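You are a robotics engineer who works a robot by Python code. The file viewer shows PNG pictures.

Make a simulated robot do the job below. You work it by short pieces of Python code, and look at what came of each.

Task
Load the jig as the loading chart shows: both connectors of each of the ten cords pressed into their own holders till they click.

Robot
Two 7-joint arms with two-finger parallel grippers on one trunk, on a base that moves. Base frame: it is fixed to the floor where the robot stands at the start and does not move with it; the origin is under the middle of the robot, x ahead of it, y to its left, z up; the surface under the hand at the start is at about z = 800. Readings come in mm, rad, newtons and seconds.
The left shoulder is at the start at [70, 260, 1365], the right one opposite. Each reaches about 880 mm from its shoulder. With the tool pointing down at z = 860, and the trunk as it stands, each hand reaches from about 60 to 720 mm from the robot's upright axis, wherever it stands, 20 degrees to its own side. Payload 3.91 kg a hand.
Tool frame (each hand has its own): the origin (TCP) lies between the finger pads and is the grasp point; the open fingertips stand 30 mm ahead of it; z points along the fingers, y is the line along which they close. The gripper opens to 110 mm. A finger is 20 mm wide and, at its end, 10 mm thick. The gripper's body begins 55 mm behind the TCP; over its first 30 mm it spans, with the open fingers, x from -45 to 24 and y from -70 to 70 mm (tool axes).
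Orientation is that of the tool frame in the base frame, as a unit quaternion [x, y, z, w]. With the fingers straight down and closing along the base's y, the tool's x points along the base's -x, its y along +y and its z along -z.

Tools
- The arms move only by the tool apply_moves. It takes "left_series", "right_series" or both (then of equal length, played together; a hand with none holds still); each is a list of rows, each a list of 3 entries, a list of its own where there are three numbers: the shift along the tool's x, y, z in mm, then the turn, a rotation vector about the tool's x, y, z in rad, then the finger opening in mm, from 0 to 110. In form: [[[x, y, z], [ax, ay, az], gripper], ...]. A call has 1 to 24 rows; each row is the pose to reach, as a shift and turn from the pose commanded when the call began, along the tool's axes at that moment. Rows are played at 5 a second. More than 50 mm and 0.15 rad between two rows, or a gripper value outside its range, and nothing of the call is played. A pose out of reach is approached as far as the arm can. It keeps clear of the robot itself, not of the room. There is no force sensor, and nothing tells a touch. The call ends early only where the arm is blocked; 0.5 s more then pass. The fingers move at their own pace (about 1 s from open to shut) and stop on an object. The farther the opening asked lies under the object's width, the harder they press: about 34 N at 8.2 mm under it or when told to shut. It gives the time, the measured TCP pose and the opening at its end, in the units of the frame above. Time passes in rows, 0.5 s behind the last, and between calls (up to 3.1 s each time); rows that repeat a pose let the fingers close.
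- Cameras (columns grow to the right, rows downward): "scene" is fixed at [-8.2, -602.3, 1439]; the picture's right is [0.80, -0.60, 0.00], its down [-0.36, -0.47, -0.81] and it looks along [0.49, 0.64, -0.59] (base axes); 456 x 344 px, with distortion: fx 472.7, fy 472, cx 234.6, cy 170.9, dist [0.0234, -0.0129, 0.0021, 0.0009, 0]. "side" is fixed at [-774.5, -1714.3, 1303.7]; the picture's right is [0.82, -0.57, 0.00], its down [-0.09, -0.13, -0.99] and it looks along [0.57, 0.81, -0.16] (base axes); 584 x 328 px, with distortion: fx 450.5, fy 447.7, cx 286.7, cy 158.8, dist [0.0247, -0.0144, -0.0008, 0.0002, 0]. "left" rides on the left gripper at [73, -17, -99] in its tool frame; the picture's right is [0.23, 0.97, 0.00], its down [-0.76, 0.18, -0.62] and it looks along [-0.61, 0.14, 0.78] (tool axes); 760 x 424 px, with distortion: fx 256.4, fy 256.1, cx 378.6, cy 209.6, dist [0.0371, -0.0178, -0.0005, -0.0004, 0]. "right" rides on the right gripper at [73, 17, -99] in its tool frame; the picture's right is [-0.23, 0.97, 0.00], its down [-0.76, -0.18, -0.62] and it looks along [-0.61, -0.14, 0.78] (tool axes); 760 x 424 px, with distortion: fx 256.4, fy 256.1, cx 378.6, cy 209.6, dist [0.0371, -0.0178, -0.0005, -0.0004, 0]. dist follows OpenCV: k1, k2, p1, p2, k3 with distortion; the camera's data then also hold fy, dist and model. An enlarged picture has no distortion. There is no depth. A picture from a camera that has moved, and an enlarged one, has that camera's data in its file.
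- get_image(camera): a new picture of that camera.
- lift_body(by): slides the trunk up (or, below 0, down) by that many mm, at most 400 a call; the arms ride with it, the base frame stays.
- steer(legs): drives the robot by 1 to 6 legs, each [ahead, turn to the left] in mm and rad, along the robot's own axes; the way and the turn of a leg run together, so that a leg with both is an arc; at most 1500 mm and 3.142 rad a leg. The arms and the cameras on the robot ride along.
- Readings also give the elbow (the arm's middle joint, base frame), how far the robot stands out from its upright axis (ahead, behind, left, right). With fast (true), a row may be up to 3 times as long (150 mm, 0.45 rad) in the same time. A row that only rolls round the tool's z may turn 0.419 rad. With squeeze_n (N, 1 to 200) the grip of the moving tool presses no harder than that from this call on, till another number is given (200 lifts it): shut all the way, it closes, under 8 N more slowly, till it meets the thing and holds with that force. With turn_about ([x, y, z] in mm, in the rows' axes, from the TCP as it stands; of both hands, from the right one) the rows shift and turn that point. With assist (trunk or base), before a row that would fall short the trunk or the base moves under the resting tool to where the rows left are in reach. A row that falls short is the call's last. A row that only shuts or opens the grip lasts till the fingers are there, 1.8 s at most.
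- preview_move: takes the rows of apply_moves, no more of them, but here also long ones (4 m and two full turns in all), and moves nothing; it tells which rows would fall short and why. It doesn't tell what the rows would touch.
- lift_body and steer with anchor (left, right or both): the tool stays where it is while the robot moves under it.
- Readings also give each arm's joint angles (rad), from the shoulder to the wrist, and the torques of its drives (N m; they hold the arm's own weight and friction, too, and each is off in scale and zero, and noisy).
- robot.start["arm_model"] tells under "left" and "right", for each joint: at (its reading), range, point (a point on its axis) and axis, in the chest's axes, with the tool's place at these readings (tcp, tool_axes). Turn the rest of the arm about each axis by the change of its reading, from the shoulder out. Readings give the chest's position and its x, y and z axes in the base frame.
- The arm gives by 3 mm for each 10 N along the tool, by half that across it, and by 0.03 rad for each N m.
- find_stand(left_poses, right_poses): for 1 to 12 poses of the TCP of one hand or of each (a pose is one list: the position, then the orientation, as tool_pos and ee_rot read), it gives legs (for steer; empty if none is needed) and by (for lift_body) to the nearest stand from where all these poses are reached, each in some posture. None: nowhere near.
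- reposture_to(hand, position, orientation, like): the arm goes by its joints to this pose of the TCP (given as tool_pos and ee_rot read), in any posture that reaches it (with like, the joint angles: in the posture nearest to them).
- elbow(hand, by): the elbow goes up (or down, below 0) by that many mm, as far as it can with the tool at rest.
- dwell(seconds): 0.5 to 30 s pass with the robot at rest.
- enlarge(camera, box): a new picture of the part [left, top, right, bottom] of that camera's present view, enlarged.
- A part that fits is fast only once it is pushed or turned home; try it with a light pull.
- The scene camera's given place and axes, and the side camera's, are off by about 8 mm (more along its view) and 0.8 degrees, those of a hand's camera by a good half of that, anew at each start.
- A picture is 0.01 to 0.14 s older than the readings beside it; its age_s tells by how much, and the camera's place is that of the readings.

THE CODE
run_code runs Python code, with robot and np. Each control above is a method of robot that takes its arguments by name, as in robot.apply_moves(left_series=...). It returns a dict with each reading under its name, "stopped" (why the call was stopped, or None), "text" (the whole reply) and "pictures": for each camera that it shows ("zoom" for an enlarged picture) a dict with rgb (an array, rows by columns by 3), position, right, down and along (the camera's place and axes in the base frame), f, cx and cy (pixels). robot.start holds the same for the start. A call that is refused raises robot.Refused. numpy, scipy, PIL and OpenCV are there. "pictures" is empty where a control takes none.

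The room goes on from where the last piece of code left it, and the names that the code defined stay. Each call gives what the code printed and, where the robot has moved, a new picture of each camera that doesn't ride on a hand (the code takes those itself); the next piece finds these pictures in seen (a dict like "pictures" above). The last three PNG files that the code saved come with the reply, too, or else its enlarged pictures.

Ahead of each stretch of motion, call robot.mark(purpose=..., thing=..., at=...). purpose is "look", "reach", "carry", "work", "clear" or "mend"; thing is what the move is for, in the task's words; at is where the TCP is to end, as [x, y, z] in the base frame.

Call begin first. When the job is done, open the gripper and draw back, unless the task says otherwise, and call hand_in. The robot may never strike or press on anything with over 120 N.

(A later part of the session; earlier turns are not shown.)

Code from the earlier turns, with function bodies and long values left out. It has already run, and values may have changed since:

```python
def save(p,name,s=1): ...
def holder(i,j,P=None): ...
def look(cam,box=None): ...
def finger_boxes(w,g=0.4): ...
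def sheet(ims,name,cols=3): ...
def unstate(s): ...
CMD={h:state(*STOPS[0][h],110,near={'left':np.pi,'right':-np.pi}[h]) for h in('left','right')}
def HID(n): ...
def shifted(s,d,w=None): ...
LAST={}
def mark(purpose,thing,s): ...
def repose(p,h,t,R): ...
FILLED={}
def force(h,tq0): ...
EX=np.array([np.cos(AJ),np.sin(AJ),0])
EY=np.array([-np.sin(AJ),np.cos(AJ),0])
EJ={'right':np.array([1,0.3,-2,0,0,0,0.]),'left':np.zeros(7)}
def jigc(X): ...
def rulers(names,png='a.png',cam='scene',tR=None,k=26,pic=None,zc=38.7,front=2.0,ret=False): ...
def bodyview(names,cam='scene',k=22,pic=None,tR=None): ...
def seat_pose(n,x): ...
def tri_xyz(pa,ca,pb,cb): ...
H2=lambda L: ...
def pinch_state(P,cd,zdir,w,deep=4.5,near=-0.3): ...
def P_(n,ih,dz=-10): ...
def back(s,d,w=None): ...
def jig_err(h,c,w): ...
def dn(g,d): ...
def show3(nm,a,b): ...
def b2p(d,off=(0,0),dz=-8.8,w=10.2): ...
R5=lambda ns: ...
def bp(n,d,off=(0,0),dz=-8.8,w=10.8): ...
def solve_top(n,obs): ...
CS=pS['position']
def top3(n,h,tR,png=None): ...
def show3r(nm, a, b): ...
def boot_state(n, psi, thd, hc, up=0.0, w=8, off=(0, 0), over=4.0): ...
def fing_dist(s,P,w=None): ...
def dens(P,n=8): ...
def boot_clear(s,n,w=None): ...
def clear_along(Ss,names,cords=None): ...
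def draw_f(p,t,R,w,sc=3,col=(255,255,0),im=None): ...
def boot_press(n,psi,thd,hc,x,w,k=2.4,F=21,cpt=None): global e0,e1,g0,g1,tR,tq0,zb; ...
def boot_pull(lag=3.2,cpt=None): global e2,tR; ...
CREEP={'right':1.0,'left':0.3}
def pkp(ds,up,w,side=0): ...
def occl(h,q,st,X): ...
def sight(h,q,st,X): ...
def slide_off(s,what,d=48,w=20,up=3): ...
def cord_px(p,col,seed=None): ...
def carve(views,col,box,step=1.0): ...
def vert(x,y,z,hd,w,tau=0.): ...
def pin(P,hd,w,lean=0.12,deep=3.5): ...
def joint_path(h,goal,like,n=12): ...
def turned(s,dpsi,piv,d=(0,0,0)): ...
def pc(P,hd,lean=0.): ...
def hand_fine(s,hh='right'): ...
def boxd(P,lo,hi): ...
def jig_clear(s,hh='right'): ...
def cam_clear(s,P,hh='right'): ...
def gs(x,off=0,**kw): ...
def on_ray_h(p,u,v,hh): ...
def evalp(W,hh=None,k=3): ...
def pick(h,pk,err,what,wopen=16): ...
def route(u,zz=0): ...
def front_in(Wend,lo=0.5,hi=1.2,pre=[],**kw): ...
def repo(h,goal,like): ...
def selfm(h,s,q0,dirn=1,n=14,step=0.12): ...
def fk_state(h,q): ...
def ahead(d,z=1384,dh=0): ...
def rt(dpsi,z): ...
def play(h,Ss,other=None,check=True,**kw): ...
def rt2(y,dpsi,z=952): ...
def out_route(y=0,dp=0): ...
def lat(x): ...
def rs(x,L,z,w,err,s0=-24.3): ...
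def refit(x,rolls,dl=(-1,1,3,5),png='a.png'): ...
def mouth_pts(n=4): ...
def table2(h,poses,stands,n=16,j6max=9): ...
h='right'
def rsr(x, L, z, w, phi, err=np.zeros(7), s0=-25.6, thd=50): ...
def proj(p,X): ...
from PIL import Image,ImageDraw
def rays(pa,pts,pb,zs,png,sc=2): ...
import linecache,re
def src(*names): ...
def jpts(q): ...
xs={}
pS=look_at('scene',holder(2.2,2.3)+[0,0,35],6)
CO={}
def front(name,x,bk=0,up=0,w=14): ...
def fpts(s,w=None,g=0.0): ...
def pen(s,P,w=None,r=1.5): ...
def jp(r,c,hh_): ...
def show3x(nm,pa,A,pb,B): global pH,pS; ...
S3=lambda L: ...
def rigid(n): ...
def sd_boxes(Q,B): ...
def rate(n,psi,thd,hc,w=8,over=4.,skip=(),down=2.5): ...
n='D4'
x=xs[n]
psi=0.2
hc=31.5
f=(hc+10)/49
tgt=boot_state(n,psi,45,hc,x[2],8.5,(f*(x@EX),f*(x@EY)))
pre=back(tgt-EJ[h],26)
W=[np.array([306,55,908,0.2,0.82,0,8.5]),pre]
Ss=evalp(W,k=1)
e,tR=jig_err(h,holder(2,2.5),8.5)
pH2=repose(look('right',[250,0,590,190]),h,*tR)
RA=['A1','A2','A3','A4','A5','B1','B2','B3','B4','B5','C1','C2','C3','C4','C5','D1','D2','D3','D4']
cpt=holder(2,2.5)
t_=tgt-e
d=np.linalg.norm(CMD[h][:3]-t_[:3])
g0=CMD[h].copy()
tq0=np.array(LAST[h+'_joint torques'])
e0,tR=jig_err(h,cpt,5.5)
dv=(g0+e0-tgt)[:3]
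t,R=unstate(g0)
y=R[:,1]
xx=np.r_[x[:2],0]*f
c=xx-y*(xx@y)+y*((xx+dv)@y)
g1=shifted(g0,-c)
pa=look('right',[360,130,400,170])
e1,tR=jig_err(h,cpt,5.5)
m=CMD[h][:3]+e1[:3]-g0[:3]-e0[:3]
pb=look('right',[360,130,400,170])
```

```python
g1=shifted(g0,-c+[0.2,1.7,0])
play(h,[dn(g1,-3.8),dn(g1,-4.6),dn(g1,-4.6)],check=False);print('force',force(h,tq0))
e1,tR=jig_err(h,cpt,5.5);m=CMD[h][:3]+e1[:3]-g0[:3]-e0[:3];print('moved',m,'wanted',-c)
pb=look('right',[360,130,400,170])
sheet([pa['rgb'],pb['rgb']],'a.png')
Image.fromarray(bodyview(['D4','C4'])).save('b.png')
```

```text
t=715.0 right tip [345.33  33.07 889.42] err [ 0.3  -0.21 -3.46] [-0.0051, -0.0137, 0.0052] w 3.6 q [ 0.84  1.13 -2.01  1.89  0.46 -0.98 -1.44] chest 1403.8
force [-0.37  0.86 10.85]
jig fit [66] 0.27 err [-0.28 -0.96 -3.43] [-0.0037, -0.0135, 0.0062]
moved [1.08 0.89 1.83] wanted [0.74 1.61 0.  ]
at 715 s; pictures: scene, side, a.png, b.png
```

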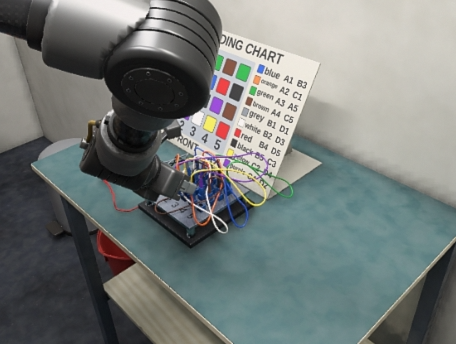

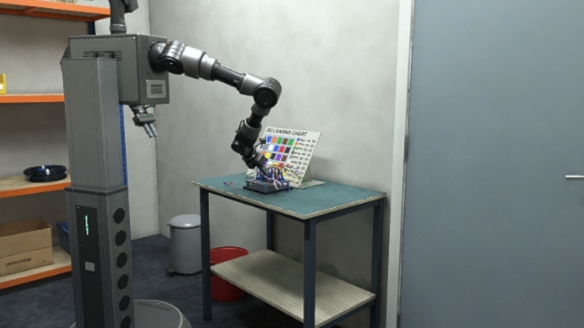

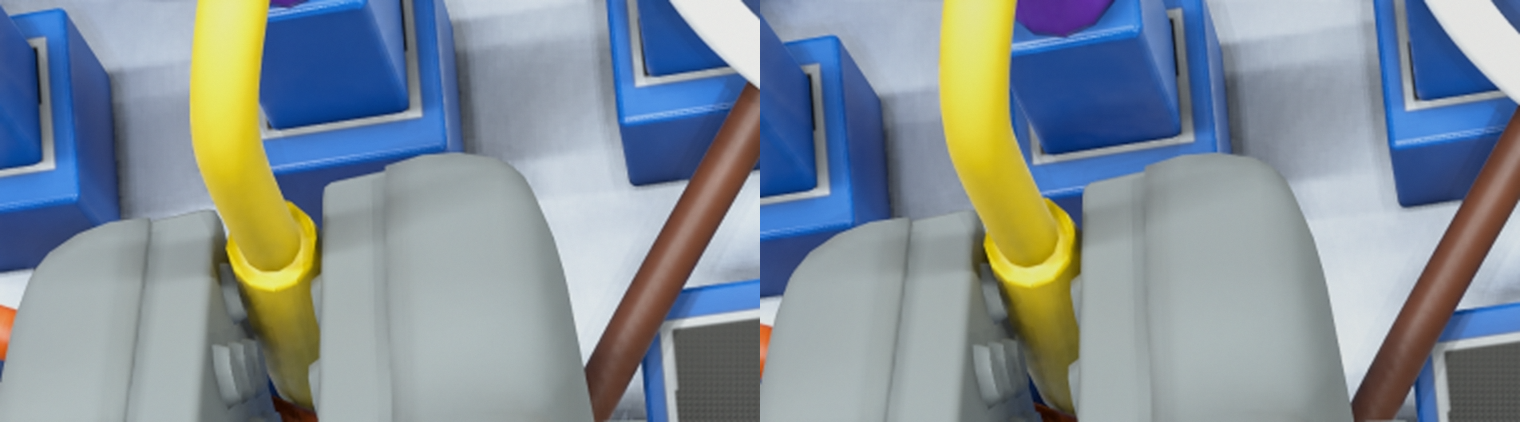

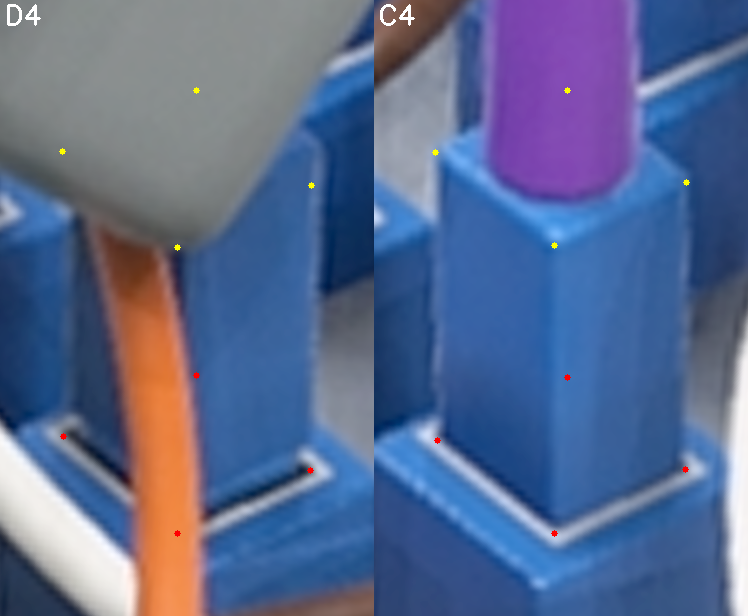

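```python
def rep():
    global e1,tR,m
    print('force',force(h,tq0));e1,tR=jig_err(h,cpt,5.5);m=CMD[h][:3]+e1[:3]-g0[:3]-e0[:3];print('moved',m,'cmd',(CMD[h]-g0)[:3]);return m
g1=shifted(g0,-c+[0.0,1.7,0])
t,R=unstate(g0);cr=-np.r_[R[:2,2],0]*CREEP[h];D=0.73+21/2.4
play(h,[shifted(dn(g1,dd),cr*max(dd,0)/D) for dd in(-2,1,4,7,D,D)],check=False);rep()
pb=look('right',[360,130,400,170])
sheet([pa['rgb'],pb['rgb']],'a.png')
Image.fromarray(bodyview(['D4','C4'])).save('b.png')
```

```text
t=716.4 right tip [346.05  34.36 887.22] err [1.92 1.22 8.43] [-0.0114, 0.0165, 0.0036] w 3.3 q [ 0.82  1.11 -2.02  1.86  0.55 -0.98 -1.48] chest 1404.0
force [  0.89   4.85 -15.98]
jig fit [60] 0.33 err [0.57 0.02 7.96] [-0.011, 0.0156, 0.0044]
moved [ 1.04  1.73 -0.85] cmd [ 0.04  3.17 -9.48]
at 716 s; pictures: scene, side, a.png, b.png
```

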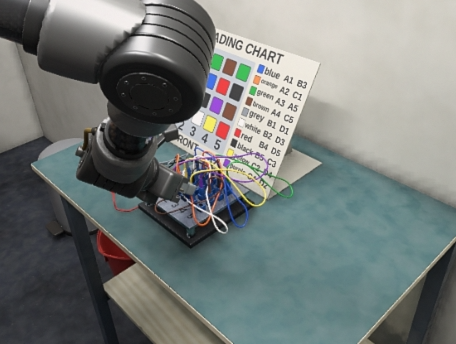

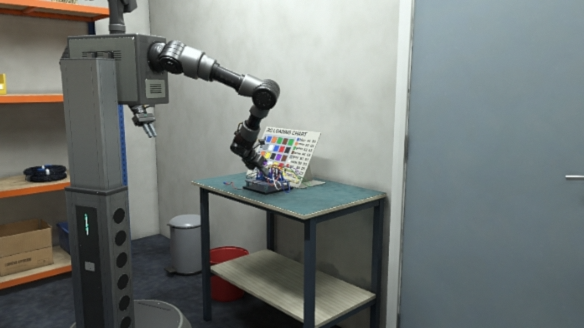

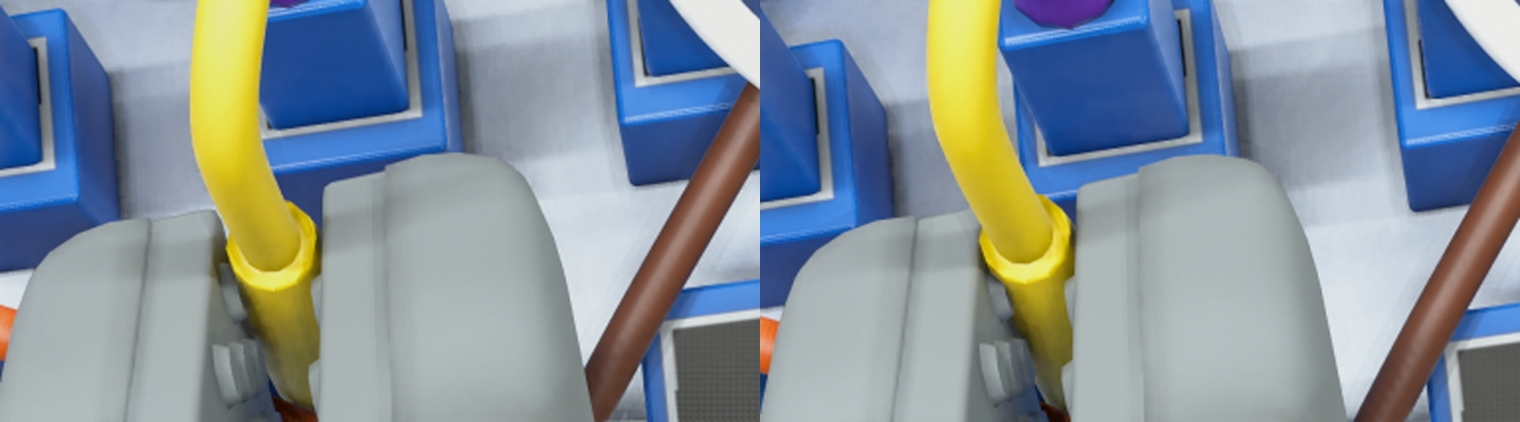

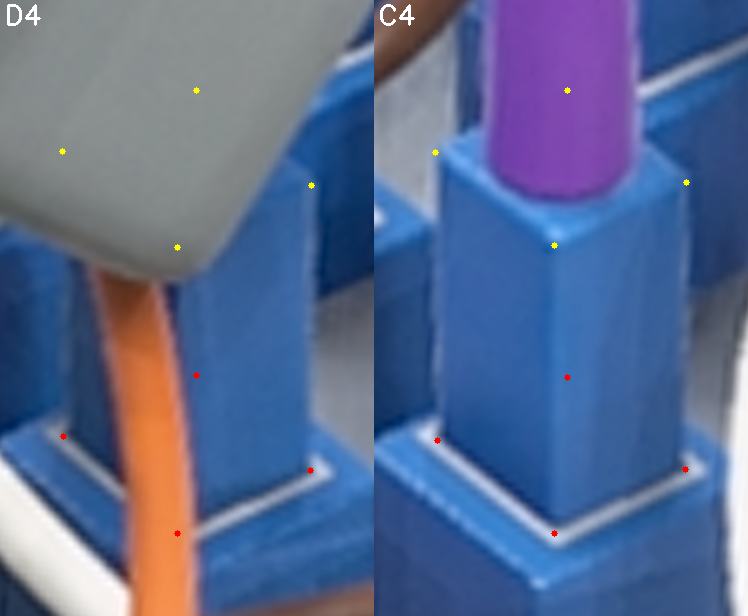

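```python
s=CMD[h].copy()
play(h,[dn(s,1.4),dn(s,2.5),dn(s,2.5)],check=False);rep();zb=-m[2]
a_=bodyview(['D4'])
g1=shifted(g0,-c+[0.0,0.9,0])
play(h,[dn(g1,d) for d in(zb+5,zb+1,zb-2.2,zb-4.3,zb-4.3)],check=False);rep()
pb=look('right',[360,130,400,170])
sheet([pa['rgb'],pb['rgb']],'a.png')
Image.fromarray(np.hstack([a_,bodyview(['D4','C4'])])).save('b.png')
```

```text
t=717.3 right tip [346.27  34.21 886.46] err [ 2.14  1.07 10.16] [-0.0092, 0.0228, 0.0071] w 3.5 q [ 0.81  1.11 -2.03  1.86  0.57 -0.98 -1.49] chest 1404.8
force [  0.61   2.87 -21.42]
jig fit [62] 0.26 err [0.87 0.38 9.83] [-0.0093, 0.0222, 0.008]
moved [ 1.34  2.09 -1.49] cmd [  0.04   3.17 -11.98]
t=718.4 right tip [346.12  31.49 887.16] err [ 1.29 -0.99 -3.94] [0.0004, -0.0137, 0.0075] w 3.5 q [ 0.83  1.13 -2.01  1.89  0.47 -0.97 -1.45] chest 1403.4
force [-2.45 -1.47 14.26]
jig fit [68] 0.25 err [-0.26 -0.39 -4.56] [0.001, -0.0139, 0.0085]
moved [ 0.91  0.66 -1.09] cmd [0.74 2.51 2.82]
at 718 s; pictures: scene, side, a.png, b.png
```

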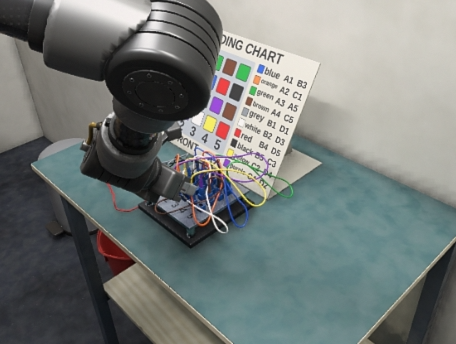

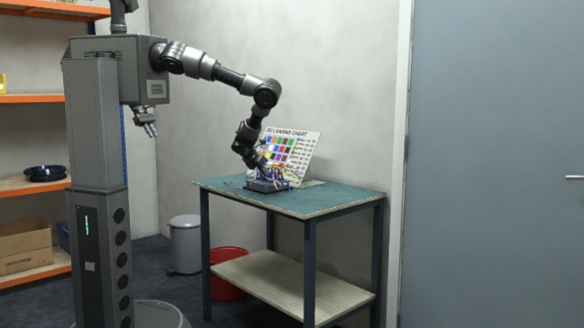

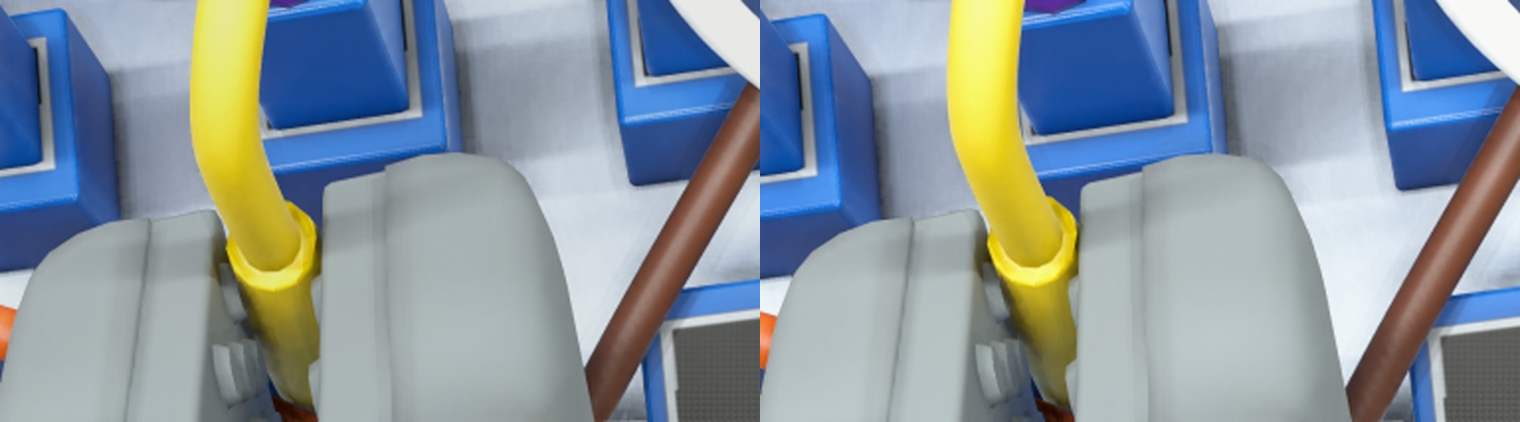

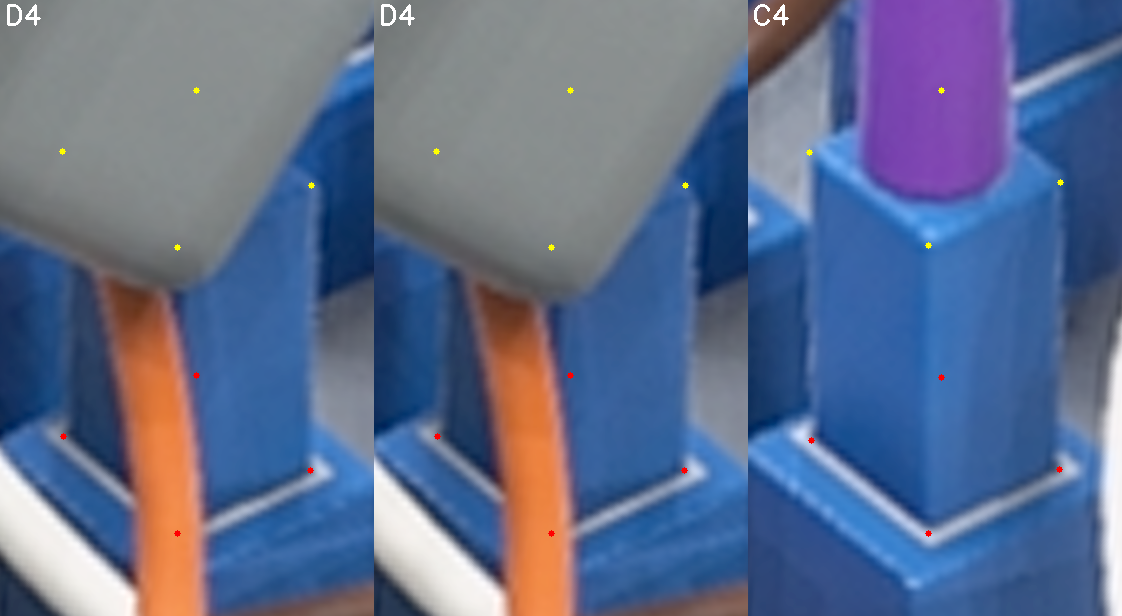

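```python
H2=lambda L:np.array(L)/2.
def t3(nm,A,B): CO[nm]=show3x(nm,pH2,H2(A),pS,S3(B))
t3('bB3',[(328,262),(305,215),(298,160),(305,90),(335,40),(400,18),(470,40),(540,85),(620,140)],[(846,360),(850,285),(900,230),(970,198),(1050,210),(1130,270),(1200,400),(1240,500)])
t3('kB5',[(675,200),(650,175),(590,155),(520,158),(420,180),(320,205),(240,230),(120,270),(20,335)],[(1135,540),(1110,460),(1030,380),(920,315),(800,255),(700,225),(560,225),(450,240)])
t3('rB4',[(497,245),(470,185),(410,148),(330,130),(250,140),(180,185),(110,245)],[(985,460),(965,350),(945,275),(880,205),(800,195),(700,200),(600,235)])
t3('wB2',[(160,285),(128,240),(130,175),(200,120),(300,103),(400,120),(480,165),(545,230),(600,315),(650,405),(690,490),(730,530),(830,595)],[(705,280),(700,190),(740,150),(800,140),(880,170),(950,230),(990,330),(990,450),(985,600),(935,720),(925,820),(950,980),(975,1040)])
t3('yC2',[(170,460),(125,400),(118,330),(165,255),(260,175),(380,110),(500,82),(620,73),(780,88)],[(537,360),(532,270),(560,220),(640,190),(760,195),(900,240),(1050,315),(1200,420),(1290,520),(1360,610)])
t3('pD2',[(190,630),(135,590),(127,490),(160,380),(220,230),(280,100),(325,5)],[(367,450),(365,350),(400,300),(500,250),(650,215),(850,178),(1100,158),(1360,155)])
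t3('kC3',[(340,430),(318,380),(305,320),(260,280),(200,262),(100,300),(10,375)],[(678,450),(685,400),(730,360),(770,320),(765,265),(700,230),(560,215),(450,180),(370,160)])
t3('pC4',[(515,405),(495,330),(520,260),(590,200),(690,135),(790,70)],[(820,545),(820,450),(850,408),(920,410),(1050,445),(1280,515),(1365,548)])
t3('yD4',[(548,580),(537,500),(560,370),(595,210),(630,90),(660,10)],[(657,650),(655,550),(700,480),(800,435),(950,410),(1150,395),(1360,392)])
t3('brown',[(408,10),(405,150),(412,330),(400,410),(385,450),(380,570),(375,700)],[(1140,210),(1020,320),(900,450),(830,560),(760,670),(600,790),(450,840),(250,890)])
t3('bC5',[(695,380),(700,320),(770,225),(835,175),(855,220),(820,340),(760,480),(680,630)],[(970,640),(975,550),(1080,512),(1180,555),(1225,650),(1160,780),(1000,900),(700,1000)])
import matplotlib;matplotlib.use('Agg');import matplotlib.pyplot as plt
def plan(png='a.png',states=()):
    fig,ax=plt.subplots(1,1,figsize=(13,11));colr=dict(white='0.6',orange='orange',pD2='purple',yC2='gold',yD4='gold',kC3='k',pC4='purple',brown='brown',wB2='0.6',rB4='r',kB5='k',bB3='b',bC5='brown')
    for n_ in FILLED: r,c=HID(n_);ax.add_patch(plt.Circle(((c+1)*24,r*24),2.5,color='c'));ax.text((c+1)*24+3,r*24+5,n_,color='c')
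    for k,P in CO.items():
        J=jigc(P);ax.plot(J[:,1]*24,J[:,0]*24,'.-',color=colr.get(k,'g'),lw=3)
        for j in J: ax.text(j[1]*24+.5,j[0]*24,'%.0f'%j[2],color=colr.get(k,'g'),fontsize=10,clip_on=True)
    for s in states:
        t,R=unstate(s)
        for lo,hi in finger_boxes(s[6],0)[:4]:
            P=np.array([[a,b,c] for a in(lo[0],hi[0]) for b in(lo[1],hi[1]) for c in(max(lo[2],-25),hi[2])])@R.T+t;J=jigc(P)
            for i in range(8):
                for k in(1,2,4):
                    if i<i^k: ax.plot(J[[i,i^k],1]*24,J[[i,i^k],0]*24,'g-',lw=.7)
    ax.set_xlim(10,140);ax.set_ylim(100,-15);ax.set_aspect('equal');fig.savefig(png,dpi=90,bbox_inches='tight');plt.close(fig)
plan()
```

```text
bB3 [[0.98, 3.02, 40.96, 0.05], [0.93, 3.02, 48.46, 0.02], [0.72, 3.05, 51.73, 0.05], [0.43, 3.15, 54.3, 0.05], [0.14, 3.32, 53.34, 0.09], [0.06, 3.68, 52.42, 0.11], [-0.07, 3.98, 44.1, 0.01], [-0.07, 4.31, 34.61, 0.02], [0.16, 4.73, 28.39, 1.69]]
kB5 [[1.02, 5.01, 40.63, 0.01], [0.99, 4.89, 44.97, 0.03], [1.04, 4.6, 51.56, 0.14], [0.93, 4.24, 50.33, 0.05], [0.9, 3.68, 49.28, 0.02], [0.87, 3.1, 47.91, 0.0], [0.85, 2.6, 46.0, 0.34], [0.62, 1.65, 36.47, 0.01], [0.54, 0.66, 25.14, 0.1]]
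rB4 [[1.01, 3.99, 38.59, 0.07], [1.04, 3.96, 50.98, 0.02], [0.89, 3.69, 54.47, 0.01], [0.82, 3.31, 57.63, 0.1], [0.59, 2.81, 53.01, 0.03], [0.59, 2.3, 48.31, 0.04], [0.63, 1.72, 41.87, 0.11]]
wB2 [[1.04, 2.07, 44.63, 0.12], [0.97, 2.04, 51.44, 0.02], [0.71, 2.15, 54.83, 0.09], [0.56, 2.6, 56.59, 0.1], [0.58, 3.15, 56.32, 0.03], [0.75, 3.66, 55.26, 0.04], [0.96, 4.03, 51.46, 0.01], [1.22, 4.31, 46.17, 0.15], [1.48, 4.53, 36.26, 0.15], [1.88, 4.74, 28.74, 0.19], [2.23, 4.91, 18.94, 0.04], [2.4, 5.13, 12.19, 0.05], [2.78, 5.73, 3.58, 1.17]]
yC2 [[1.99, 1.99, 40.63, 0.04], [1.93, 2.01, 52.97, 0.07], [1.65, 2.08, 56.82, 0.07], [1.37, 2.42, 59.34, 0.06], [0.94, 2.91, 56.45, 0.03], [0.51, 3.51, 51.04, 1.33], [0.72, 4.2, 56.55, 0.84], [0.67, 4.8, 52.93, 0.19], [0.61, 5.62, 43.97, 0.07]]
pD2 [[3.08, 2.12, 43.71, 0.03], [2.92, 1.94, 49.81, 0.12], [2.59, 2.14, 59.1, 0.08], [2.13, 2.42, 62.5, 0.02], [1.43, 2.79, 62.94, 0.1], [0.8, 3.14, 62.98, 0.06], [0.23, 3.37, 60.42, 0.09]]
kC3 [[1.99, 3.01, 40.41, 0.02], [1.8, 2.98, 45.19, 0.04], [1.5, 2.95, 47.04, 0.03], [1.15, 2.68, 45.3, 0.0], [0.89, 2.29, 42.76, 0.01], [0.89, 1.59, 39.76, 0.08], [1.32, 1.04, 41.84, 0.08]]
pC4 [[2.01, 4.02, 39.88, 0.03], [1.92, 4.04, 52.63, 0.01], [1.62, 4.21, 54.26, 0.03], [1.23, 4.58, 49.83, 0.04], [0.83, 5.13, 45.58, 0.02], [0.35, 5.71, 39.2, 0.22]]
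yD4 [[3.05, 4.11, 40.32, 0.05], [2.94, 4.2, 56.59, 0.03], [2.47, 4.4, 62.86, 0.07], [1.58, 4.62, 58.91, 0.06], [0.8, 4.84, 53.63, 0.09], [0.2, 5.04, 48.83, 0.02]]
brown [[-0.05, 3.71, 50.72, 0.11], [0.44, 3.54, 42.1, 0.1], [1.1, 3.34, 27.69, 0.08], [1.26, 3.08, 14.36, 0.02], [1.28, 2.84, 4.63, 0.11], [1.89, 2.57, -8.1, 0.0], [2.86, 2.45, -8.98, 0.06]]
bC5 [[2.02, 5.01, 38.33, 0.39], [1.99, 5.07, 49.67, 0.0], [1.78, 5.44, 56.99, 0.01], [1.42, 5.8, 51.85, 0.02], [1.32, 5.95, 40.05, 0.02], [1.56, 5.77, 24.56, 0.11], [2.07, 5.36, 11.0, 0.07], [2.84, 4.74, 2.11, 0.19]]
Traceback (most recent call last):
  File "code490", line 14, in <module>
    import matplotlib;matplotlib.use('Agg');import matplotlib.pyplot as plt
    ^^^^^^^^^^^^^^^^^
ModuleNotFoundError: No module named 'matplotlib'
at 718 s; pictures: none, as the robot has not moved
```

```python
def plan(png='a.png',states=(),k_=9):
    im=Image.new('RGB',(130*k_,115*k_),'white');d=ImageDraw.Draw(im)
    colr=dict(white='#999',orange='orange',pD2='purple',yC2='#cc0',yD4='#cc0',kC3='black',pC4='purple',brown='brown',wB2='#999',rB4='red',kB5='black',bB3='blue',bC5='brown')
    px=lambda J:((J[1]*24-10)*k_,(J[0]*24+15)*k_)
    for n_ in FILLED:
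        r,c=HID(n_);u,v=px((r,c+1));d.ellipse([u-2.5*k_,v-2.5*k_,u+2.5*k_,v+2.5*k_],fill='cyan');d.text((u+25,v+20),n_,fill='teal',font_size=18)
    for k,P in CO.items():
        J=jigc(P);d.line([px(j) for j in J],fill=colr.get(k,'green'),width=5)
        for j in J: u,v=px(j);d.text((u+5,v),'%.0f'%j[2],fill=colr.get(k,'green'),font_size=17)
    for s in states:
        t,R=unstate(s)
        for lo,hi in finger_boxes(s[6],0)[:4]:
            P=np.array([[a,b,c] for a in(lo[0],hi[0]) for b in(lo[1],hi[1]) for c in(max(lo[2],-25),hi[2])])@R.T+t;J=jigc(P)
            for i in range(8):
                for k in(1,2,4):
                    if i<i^k: d.line([px(J[i]),px(J[i^k])],fill='green',width=1)
    im.save(png)
plan()
RG={m_:rigid(m_) for m_ in FILLED};CD={k:dens(P,6) for k,P in CO.items()}
def rate2(n,psi,thd,hc,w=7,over=4.,lean=0.,down=1.5):
    s=boot_state(n,psi,thd,hc-down,0.7,w,over=over);t,R=unstate(s);B=[]
    for sg in(1,-1):
        for z0,z1,th in((-70,30,10.5),(-70,2,17)):
            y=sorted([sg*1.7,sg*(w/2+th)]);B.append((np.array([-10,y[0],z0]),np.array([10,y[1],z1])))
    rg={m:sd_boxes((RG[m]-t)@R,B).min() for m in FILLED if m!=n and np.abs(np.subtract(HID(m),HID(n))).max()<=2}
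    cd={}
    for k,P in CD.items():
        P=P[(np.hypot(*(P-holder(*HID(n)))[:,:2].T)>2.5)|(k[1:]!=n)];cd[k]=sd_boxes((P-t)@R,B).min()-1.5
    m=min(rg,key=rg.get);return m,round(float(rg[m]),1),{k:round(float(v),1) for k,v in cd.items() if v<0.5}
for n_ in('C3','B3'):
    res=[]
    for psi_ in np.arange(-1.6,2.0,0.13):
        for thd in(5,15,25,35,45,55,65):
            m_,r_,cd=rate2(n_,psi_,thd,33);res.append((sum(min(v,0)**2 for v in cd.values())+30*min(r_-1.5,0)**2,round(psi_,2),thd,m_,r_,cd))
    res.sort(key=lambda r:r[0])
    for r in res[:10]: print(n_,round(r[0],1),*r[1:])
```

```text
C3 3.3 1.39 15 C4 2.5 {'kC3': -1.8, 'pC4': -0.3}
C3 4.4 1.52 15 C4 3.2 {'kC3': -2.1}
C3 5.2 1.26 15 C4 1.4 {'kC3': -1.4, 'pC4': -1.7}
C3 5.6 1.13 5 C4 1.4 {'white': 0.5, 'kC3': -2.3}
C3 6.2 1.65 15 C4 3.5 {'kC3': -2.5}
C3 7.3 1.26 5 C4 3.0 {'kC3': -2.7}
C3 7.3 1.78 15 C4 3.4 {'kC3': -2.7}
C3 9.0 1.78 25 C4 1.4 {'yD4': -1.9, 'kC3': -1.3, 'pC4': -1.7, 'rB4': -0.7}
C3 9.6 1.39 5 C4 4.1 {'kC3': -3.1}
C3 10.0 1.91 15 C4 3.1 {'pD2': -0.6, 'kC3': -3.1, 'rB4': 0.3}
B3 95.9 -0.04 25 C3 1.1 {'pD2': -7.1, 'yC2': -3.7, 'kC3': -5.2, 'brown': 0.1}
B3 102.7 -0.17 25 C3 0.5 {'pD2': -4.3, 'yC2': -5.0, 'kC3': -5.4, 'kB5': -0.3}
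B3 102.9 0.35 25 C3 1.0 {'pD2': -7.5, 'yC2': -0.4, 'kC3': -5.7, 'pC4': -1.7, 'brown': -1.9}
B3 104.1 0.35 15 C3 3.0 {'pD2': -7.1, 'yC2': -2.3, 'kC3': -6.4, 'brown': -2.2, 'rB4': 0.3, 'kB5': -1.6}
B3 104.9 0.48 15 C3 2.2 {'pD2': -6.7, 'yC2': -1.3, 'kC3': -6.5, 'brown': -2.9, 'rB4': -1.2, 'kB5': -2.5}
B3 109.0 -0.17 15 C3 2.6 {'pD2': -3.3, 'yC2': -6.9, 'kC3': -6.9, 'kB5': -1.7}
B3 112.6 0.22 15 C3 3.4 {'pD2': -7.5, 'yC2': -3.3, 'kC3': -6.5, 'brown': -1.8, 'kB5': 0.1}
B3 113.4 -0.04 15 C3 3.2 {'pD2': -5.9, 'yC2': -5.8, 'kC3': -6.7, 'brown': -0.1, 'kB5': -0.3}
B3 118.2 0.09 15 C3 3.6 {'pD2': -7.2, 'yC2': -4.6, 'kC3': -6.6, 'brown': -1.3}
B3 119.4 -0.43 5 C3 1.6 {'pD2': -1.4, 'yC2': -6.1, 'kC3': -6.8, 'wB2': -0.3, 'rB4': -0.9, 'kB5': -5.7, 'bB3': -0.8}
at 718 s; pictures: a.png
```

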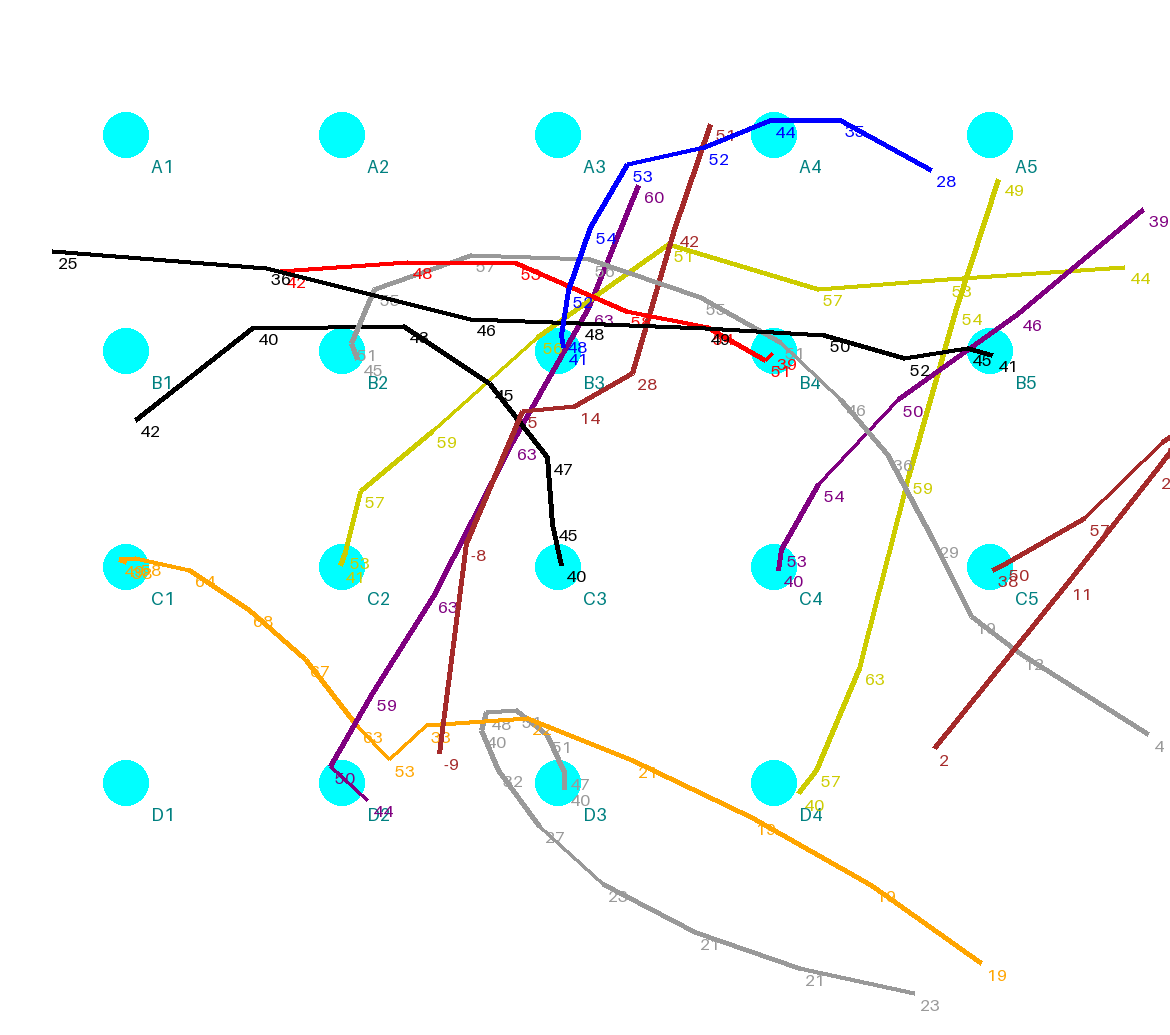

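```python
ks=sorted([k for k in linecache.cache if str(k).startswith('code') and len(linecache.cache[k])>=3],key=lambda k:int(k[4:]))
hit=[k for k in ks if 'boot_pull(' in ''.join(linecache.cache[k][2])]
print(hit)
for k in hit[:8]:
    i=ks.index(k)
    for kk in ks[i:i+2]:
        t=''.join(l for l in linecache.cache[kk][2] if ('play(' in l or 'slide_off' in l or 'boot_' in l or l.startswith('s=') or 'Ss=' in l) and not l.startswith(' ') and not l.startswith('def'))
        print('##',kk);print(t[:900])
```

```text
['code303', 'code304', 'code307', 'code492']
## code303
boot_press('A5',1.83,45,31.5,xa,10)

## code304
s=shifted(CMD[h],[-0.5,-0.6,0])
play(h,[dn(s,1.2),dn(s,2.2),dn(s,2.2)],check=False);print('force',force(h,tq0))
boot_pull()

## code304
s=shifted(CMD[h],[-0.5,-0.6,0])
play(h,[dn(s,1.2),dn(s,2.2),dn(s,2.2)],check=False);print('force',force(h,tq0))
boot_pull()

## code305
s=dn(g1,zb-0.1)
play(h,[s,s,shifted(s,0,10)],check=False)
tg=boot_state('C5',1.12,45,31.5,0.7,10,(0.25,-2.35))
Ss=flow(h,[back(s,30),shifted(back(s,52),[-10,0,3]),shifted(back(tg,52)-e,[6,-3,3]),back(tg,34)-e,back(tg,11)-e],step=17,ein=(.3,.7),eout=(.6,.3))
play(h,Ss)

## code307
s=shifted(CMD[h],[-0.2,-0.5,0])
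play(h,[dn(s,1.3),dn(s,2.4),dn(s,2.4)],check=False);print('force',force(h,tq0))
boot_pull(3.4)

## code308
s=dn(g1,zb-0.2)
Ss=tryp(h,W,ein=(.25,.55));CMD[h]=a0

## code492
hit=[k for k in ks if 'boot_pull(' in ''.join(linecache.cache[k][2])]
at 718 s; pictures: none, as the robot has not moved
```

```python
s=shifted(g0,[0.6,3.0,-0.9])
mark('clear','yellow connector in D4',back(s,34))
play(h,[s,s],check=False,squeeze_n=1)
print('force',force(h,tq0))
play(h,[shifted(back(s,k),[0,0,min(k*.35,4)],0) for k in(1.2,4,8,14,22,30,34)],check=False)
e,tR=jig_err(h,holder(2,2.5),1);CH=tR[0]+tR[1]@[73,17,-99]
N=['D4','D3','C3','B3','C4']
Image.fromarray(np.vstack([rulers(N,ret=True),rulers(N,cam='right',tR=tR,ret=True)])).save('a.png')
```

```text
t=719.6 right tip [345.02  32.26 888.41] err [ 0.33 -0.72  1.04] [-0.0009, -0.0042, 0.0064] w 4.7 q [ 0.82  1.13 -2.01  1.88  0.49 -0.97 -1.46] chest 1403.5
force [0.24 1.85 0.08]
t=721.9 right tip [322.23  28.1  913.46] err [ 1.28 -0.09 -1.78] [-0.0009, -0.0078, 0.006] w 0.0 q [ 0.84  1.17 -2.07  2.01  0.64 -1.04 -1.59] chest 1403.4
Traceback (most recent call last):
  File "code261", line 2, in jig_err
    tR,best=tool_by_jig(h,c,w);cur=state(*tR,0,CMD[h][3]);e=cur-CMD[h];e[6]=0;print('jig fit',best[1],round(best[2],2),'err',e[:3],np.round(e[3:6],4).tolist());return e,tR
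            ~~~~~~~~~~~^^^^^^^
  File "code123", line 7, in tool_by_jig
    r=jig_fit(lambda x,k:repose(z,h,*apply_tool(t0,R0_,x)),1,list(d)+[0,0,0],np.array([1.2,1.2,1.,.003,.003,.003]),occf)
  File "code34", line 38, in jig_fit
    p=picf(x,k);v=free_of(p,P,occf(x))
                  ~~~~~~~^^^^^^^^^^^^^
  File "code34", line 29, in free_of
    for lo,hi in bs: v&=~hit(R.T@(p['position']-t),(W-t)@R,lo,hi)
                         ~~~^^^^^^^^^^^^^^^^^^^^^^^^^^^^^^^^^^^^^
TypeError: 'list' object is not callable
at 722 s; pictures: scene, side, 5675_zoom.png
```

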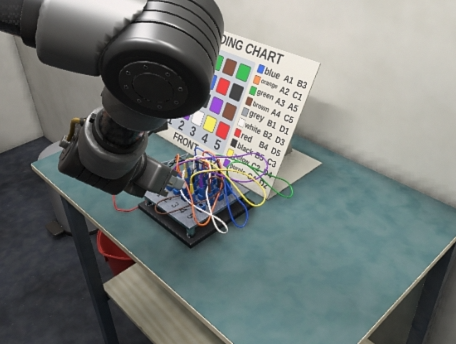

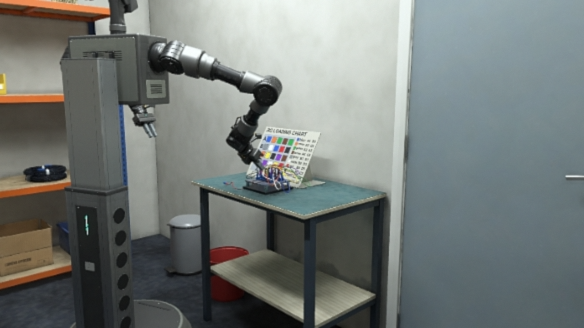

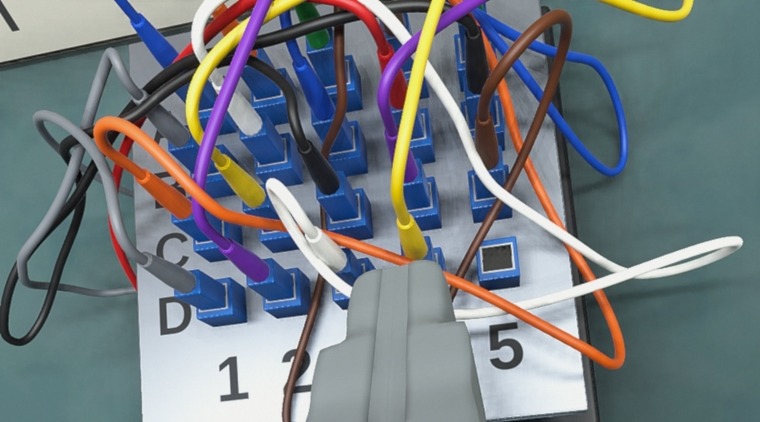

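```python
def restore(nm,before=445):
    best=None
    for k in ks:
        if int(k[4:])>=before: break
        Ls=linecache.cache[k][2]
        for i,l in enumerate(Ls):
            if l.startswith('def %s('%nm):
                j=i+1
                while j<len(Ls) and Ls[j].startswith(' '): j+=1
                best=''.join(Ls[i:j])
    exec(best,globals())
olddefs=set(re.findall(r'^def (\w+)\(',''.join(''.join(linecache.cache[k][2])+'\n' for k in ks if int(k[4:])<445),re.M))
newdefs=set(re.findall(r'^def (\w+)\(',''.join(''.join(linecache.cache[k][2])+'\n' for k in ks if int(k[4:])>=445),re.M))
print('not callable',[n_ for n_ in olddefs if not callable(globals().get(n_))],'redefined',olddefs&newdefs)
restore('hit')
e,tR=jig_err(h,holder(2,2.5),1);CH=tR[0]+tR[1]@[73,17,-99]
N=['D4','D3','C3','B3','C4']
Image.fromarray(np.vstack([rulers(N,ret=True),rulers(N,cam='right',tR=tR,ret=True)])).save('a.png')
```

```text
not callable ['S', 'hit'] redefined {'proj'}
jig fit [75] 0.26 err [-0.9  -0.33 -1.19] [-0.0001, -0.0081, 0.0069]
at 722 s; pictures: a.png
```

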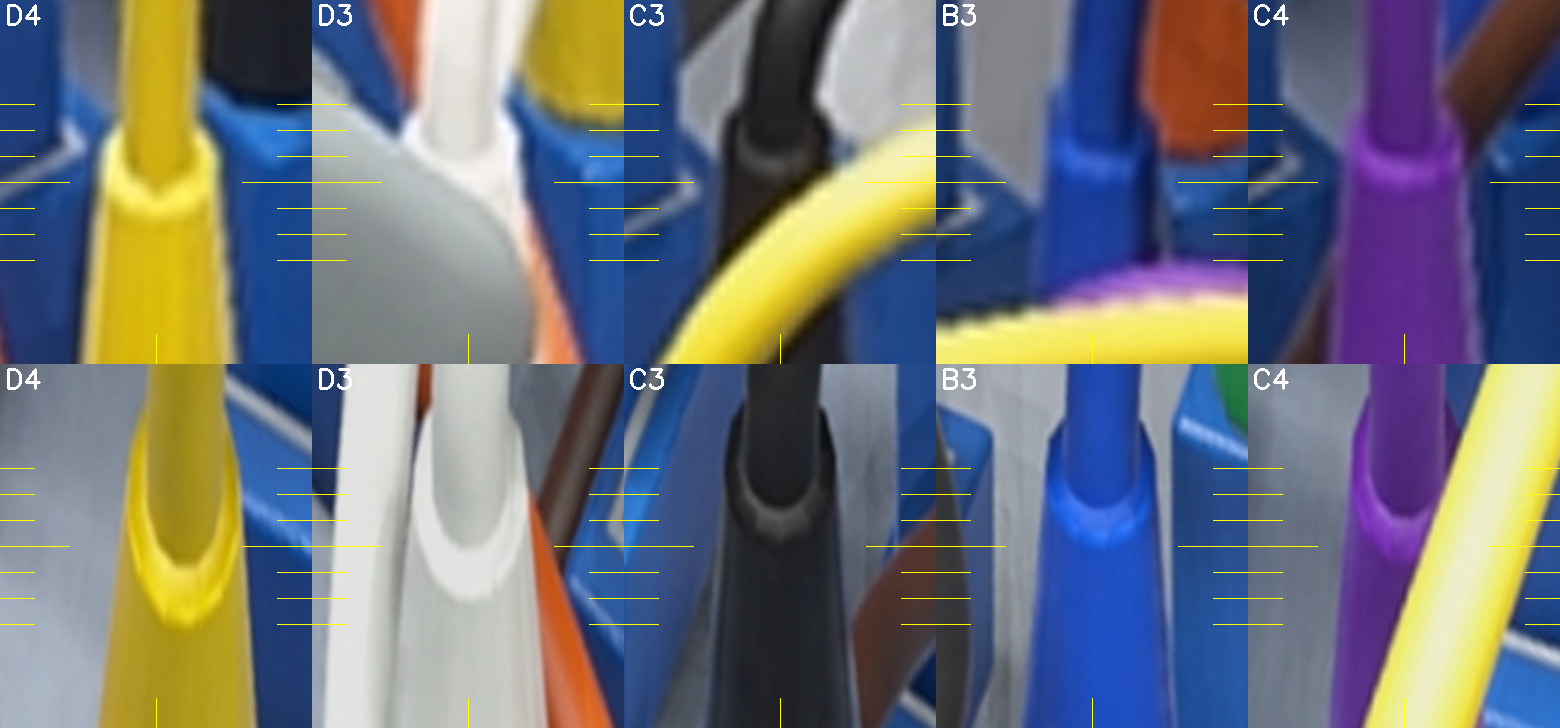

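```python
xs['D4']=solve_top('D4',[(CS,0.17,-0.95),(CH,1.08,-2.35)])
solve_top('D3',[(CS,-0.3,-0.15),(CH,0.12,-1.35)]);solve_top('C3',[(CS,-0.15,0.55),(CH,0.0,0.75)]);solve_top('B3',[(CS,0.3,0.55),(CH,0.35,0.65)])
N=['D4','C4','D2','C5']
Image.fromarray(np.vstack([bodyview(N)])).save('a.png');rulers(['D4','D3','D2','D1','C4'],'b.png',cam='side')
```

```text
D4 ahead -0.77 left -1.37 up 0.24 res [ 0.04  0.02 -0.02 -0.08]
D3 ahead -0.78 left -0.64 up 0.58 res [ 0.04  0.02 -0.04 -0.06]
C3 ahead -0.02 left 0.07 up 0.59 res [ 0.09  0.06 -0.07 -0.15]
B3 ahead 0.11 left -0.33 up 0.68 res [-0.   -0.    0.    0.01]
at 722 s; pictures: a.png, b.png
```

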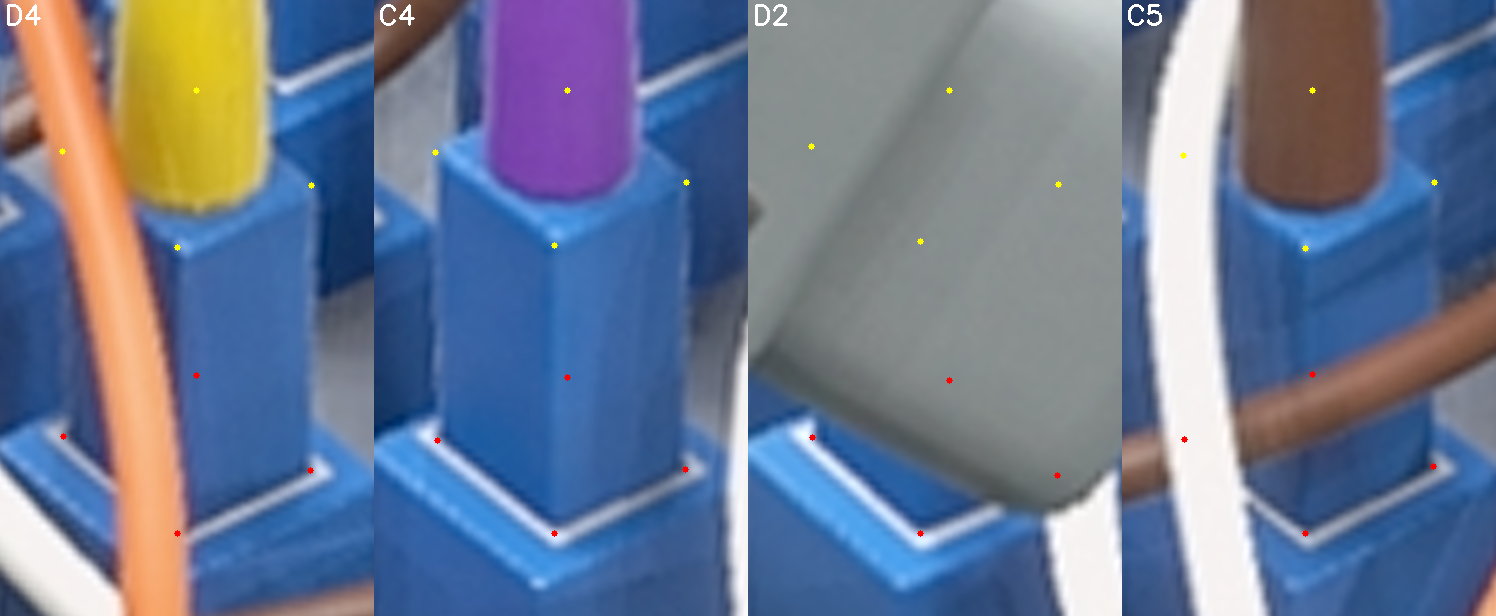

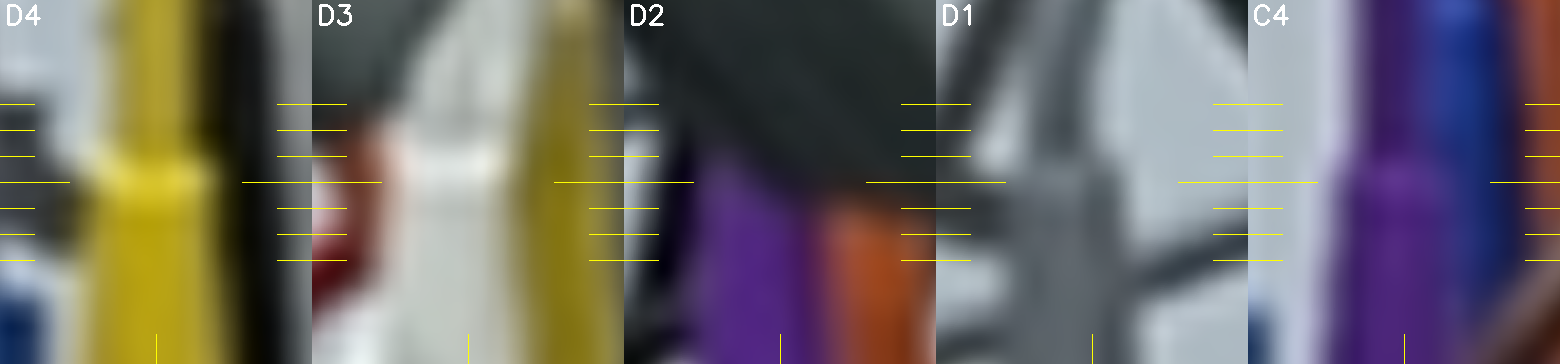

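```python
xs['B3']=np.r_[(0.18*EX-0.25*EY)[:2],0.63];xs['C3']=np.r_[(-0.07*EX+0.07*EY)[:2],0.62];xs['D3']=np.r_[(-0.85*EX-0.7*EY)[:2],0.68]
def fb(w,t0=10.2):
    B=[]
    for sg in(1,-1):
        for z0,z1,th in((-55,30,t0),(-55,2,17)):
            y=sorted([sg*w/2,sg*(w/2+th)]);B.append((np.array([-10,y[0],z0]),np.array([10,y[1],z1])))
    return B
def clr(s,n,w=None):
    t,R=unstate(s);B=fb(s[6] if w is None else w)
    rg={m:round(float(sd_boxes((RG[m]-t)@R,B).min()),1) for m in FILLED if m!=n and np.abs(np.subtract(HID(m),HID(n))).max()<=1}
    cd={k:round(float(sd_boxes((P-t)@R,B).min()-1.5),1) for k,P in CD.items()}
    return {k:v for k,v in rg.items() if v<5},{k:v for k,v in cd.items() if v<0}
for de in(0.5,0.6,0.7,0.785):
    for thd in(18,25,32):
        s=boot_state('B3',0.13+de,thd,35,0.63,7)
        print(de,thd,clr(s,'B3'),'pressed',clr(dn(s,2.5),'B3',3.6)[0])
```

```text
0.5 18 ({'B4': 4.9, 'C3': 1.3}, {'pD2': -4.0, 'kC3': -6.4, 'brown': -1.2, 'rB4': -2.1, 'kB5': -4.2}) pressed {'C3': 0.5}
0.5 25 ({'B4': 4.8, 'C3': 0.3}, {'pD2': -3.0, 'kC3': -6.4, 'pC4': -0.6, 'brown': -1.2, 'rB4': -0.8, 'kB5': -3.0}) pressed {'C3': -0.6}
0.5 32 ({'B4': 4.6, 'C3': -0.8}, {'pD2': -2.6, 'kC3': -6.4, 'pC4': -3.6, 'brown': -1.2, 'kB5': -2.4}) pressed {'C3': -1.5}
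0.6 18 ({'B4': 3.6, 'C3': 0.3}, {'pD2': -3.0, 'kC3': -6.5, 'brown': -1.6, 'wB2': -0.2, 'rB4': -3.2, 'kB5': -4.5}) pressed {'C3': 0.3}
0.6 25 ({'B4': 3.4, 'C3': -0.6}, {'pD2': -2.3, 'kC3': -6.5, 'brown': -1.8, 'rB4': -2.0, 'kB5': -4.0}) pressed {'C3': -0.4}
0.6 32 ({'B4': 3.4, 'C3': -1.4}, {'pD2': -1.3, 'kC3': -6.5, 'pC4': -2.4, 'brown': -1.9, 'rB4': -0.9, 'kB5': -2.8}) pressed {'B4': 4.9, 'C3': -0.7}
0.7 18 ({'B4': 2.1, 'C3': 0.3}, {'pD2': -1.9, 'kC3': -6.5, 'brown': -2.0, 'wB2': -1.4, 'rB4': -3.6, 'kB5': -5.1}) pressed {'B4': 3.6, 'C3': 1.2}
0.7 25 ({'B4': 2.1, 'C3': -0.4}, {'pD2': -1.5, 'kC3': -6.5, 'brown': -2.3, 'wB2': -0.3, 'rB4': -2.8, 'kB5': -4.9}) pressed {'B4': 3.6, 'C3': 1.1}
0.7 32 ({'B4': 2.1, 'C3': -0.4}, {'kC3': -6.5, 'pC4': -1.2, 'brown': -2.5, 'rB4': -1.9, 'kB5': -3.5}) pressed {'B4': 3.6, 'C3': 1.0}
0.785 18 ({'B4': 0.9, 'C3': 1.0}, {'pD2': -1.3, 'yC2': -0.4, 'kC3': -6.3, 'brown': -2.3, 'wB2': -1.7, 'rB4': -4.1, 'kB5': -5.8}) pressed {'B4': 2.5, 'C3': 2.5}
0.785 25 ({'B4': 0.9, 'C3': 0.9}, {'pD2': -0.1, 'kC3': -6.3, 'brown': -2.7, 'wB2': -0.8, 'rB4': -3.4, 'kB5': -5.4}) pressed {'B4': 2.4, 'C3': 2.4}
0.785 32 ({'B4': 0.8, 'C3': 0.8}, {'kC3': -6.1, 'pC4': -0.4, 'brown': -3.1, 'rB4': -2.6, 'kB5': -4.3}) pressed {'B4': 2.4, 'C3': 2.4}
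at 722 s; pictures: none, as the robot has not moved
```

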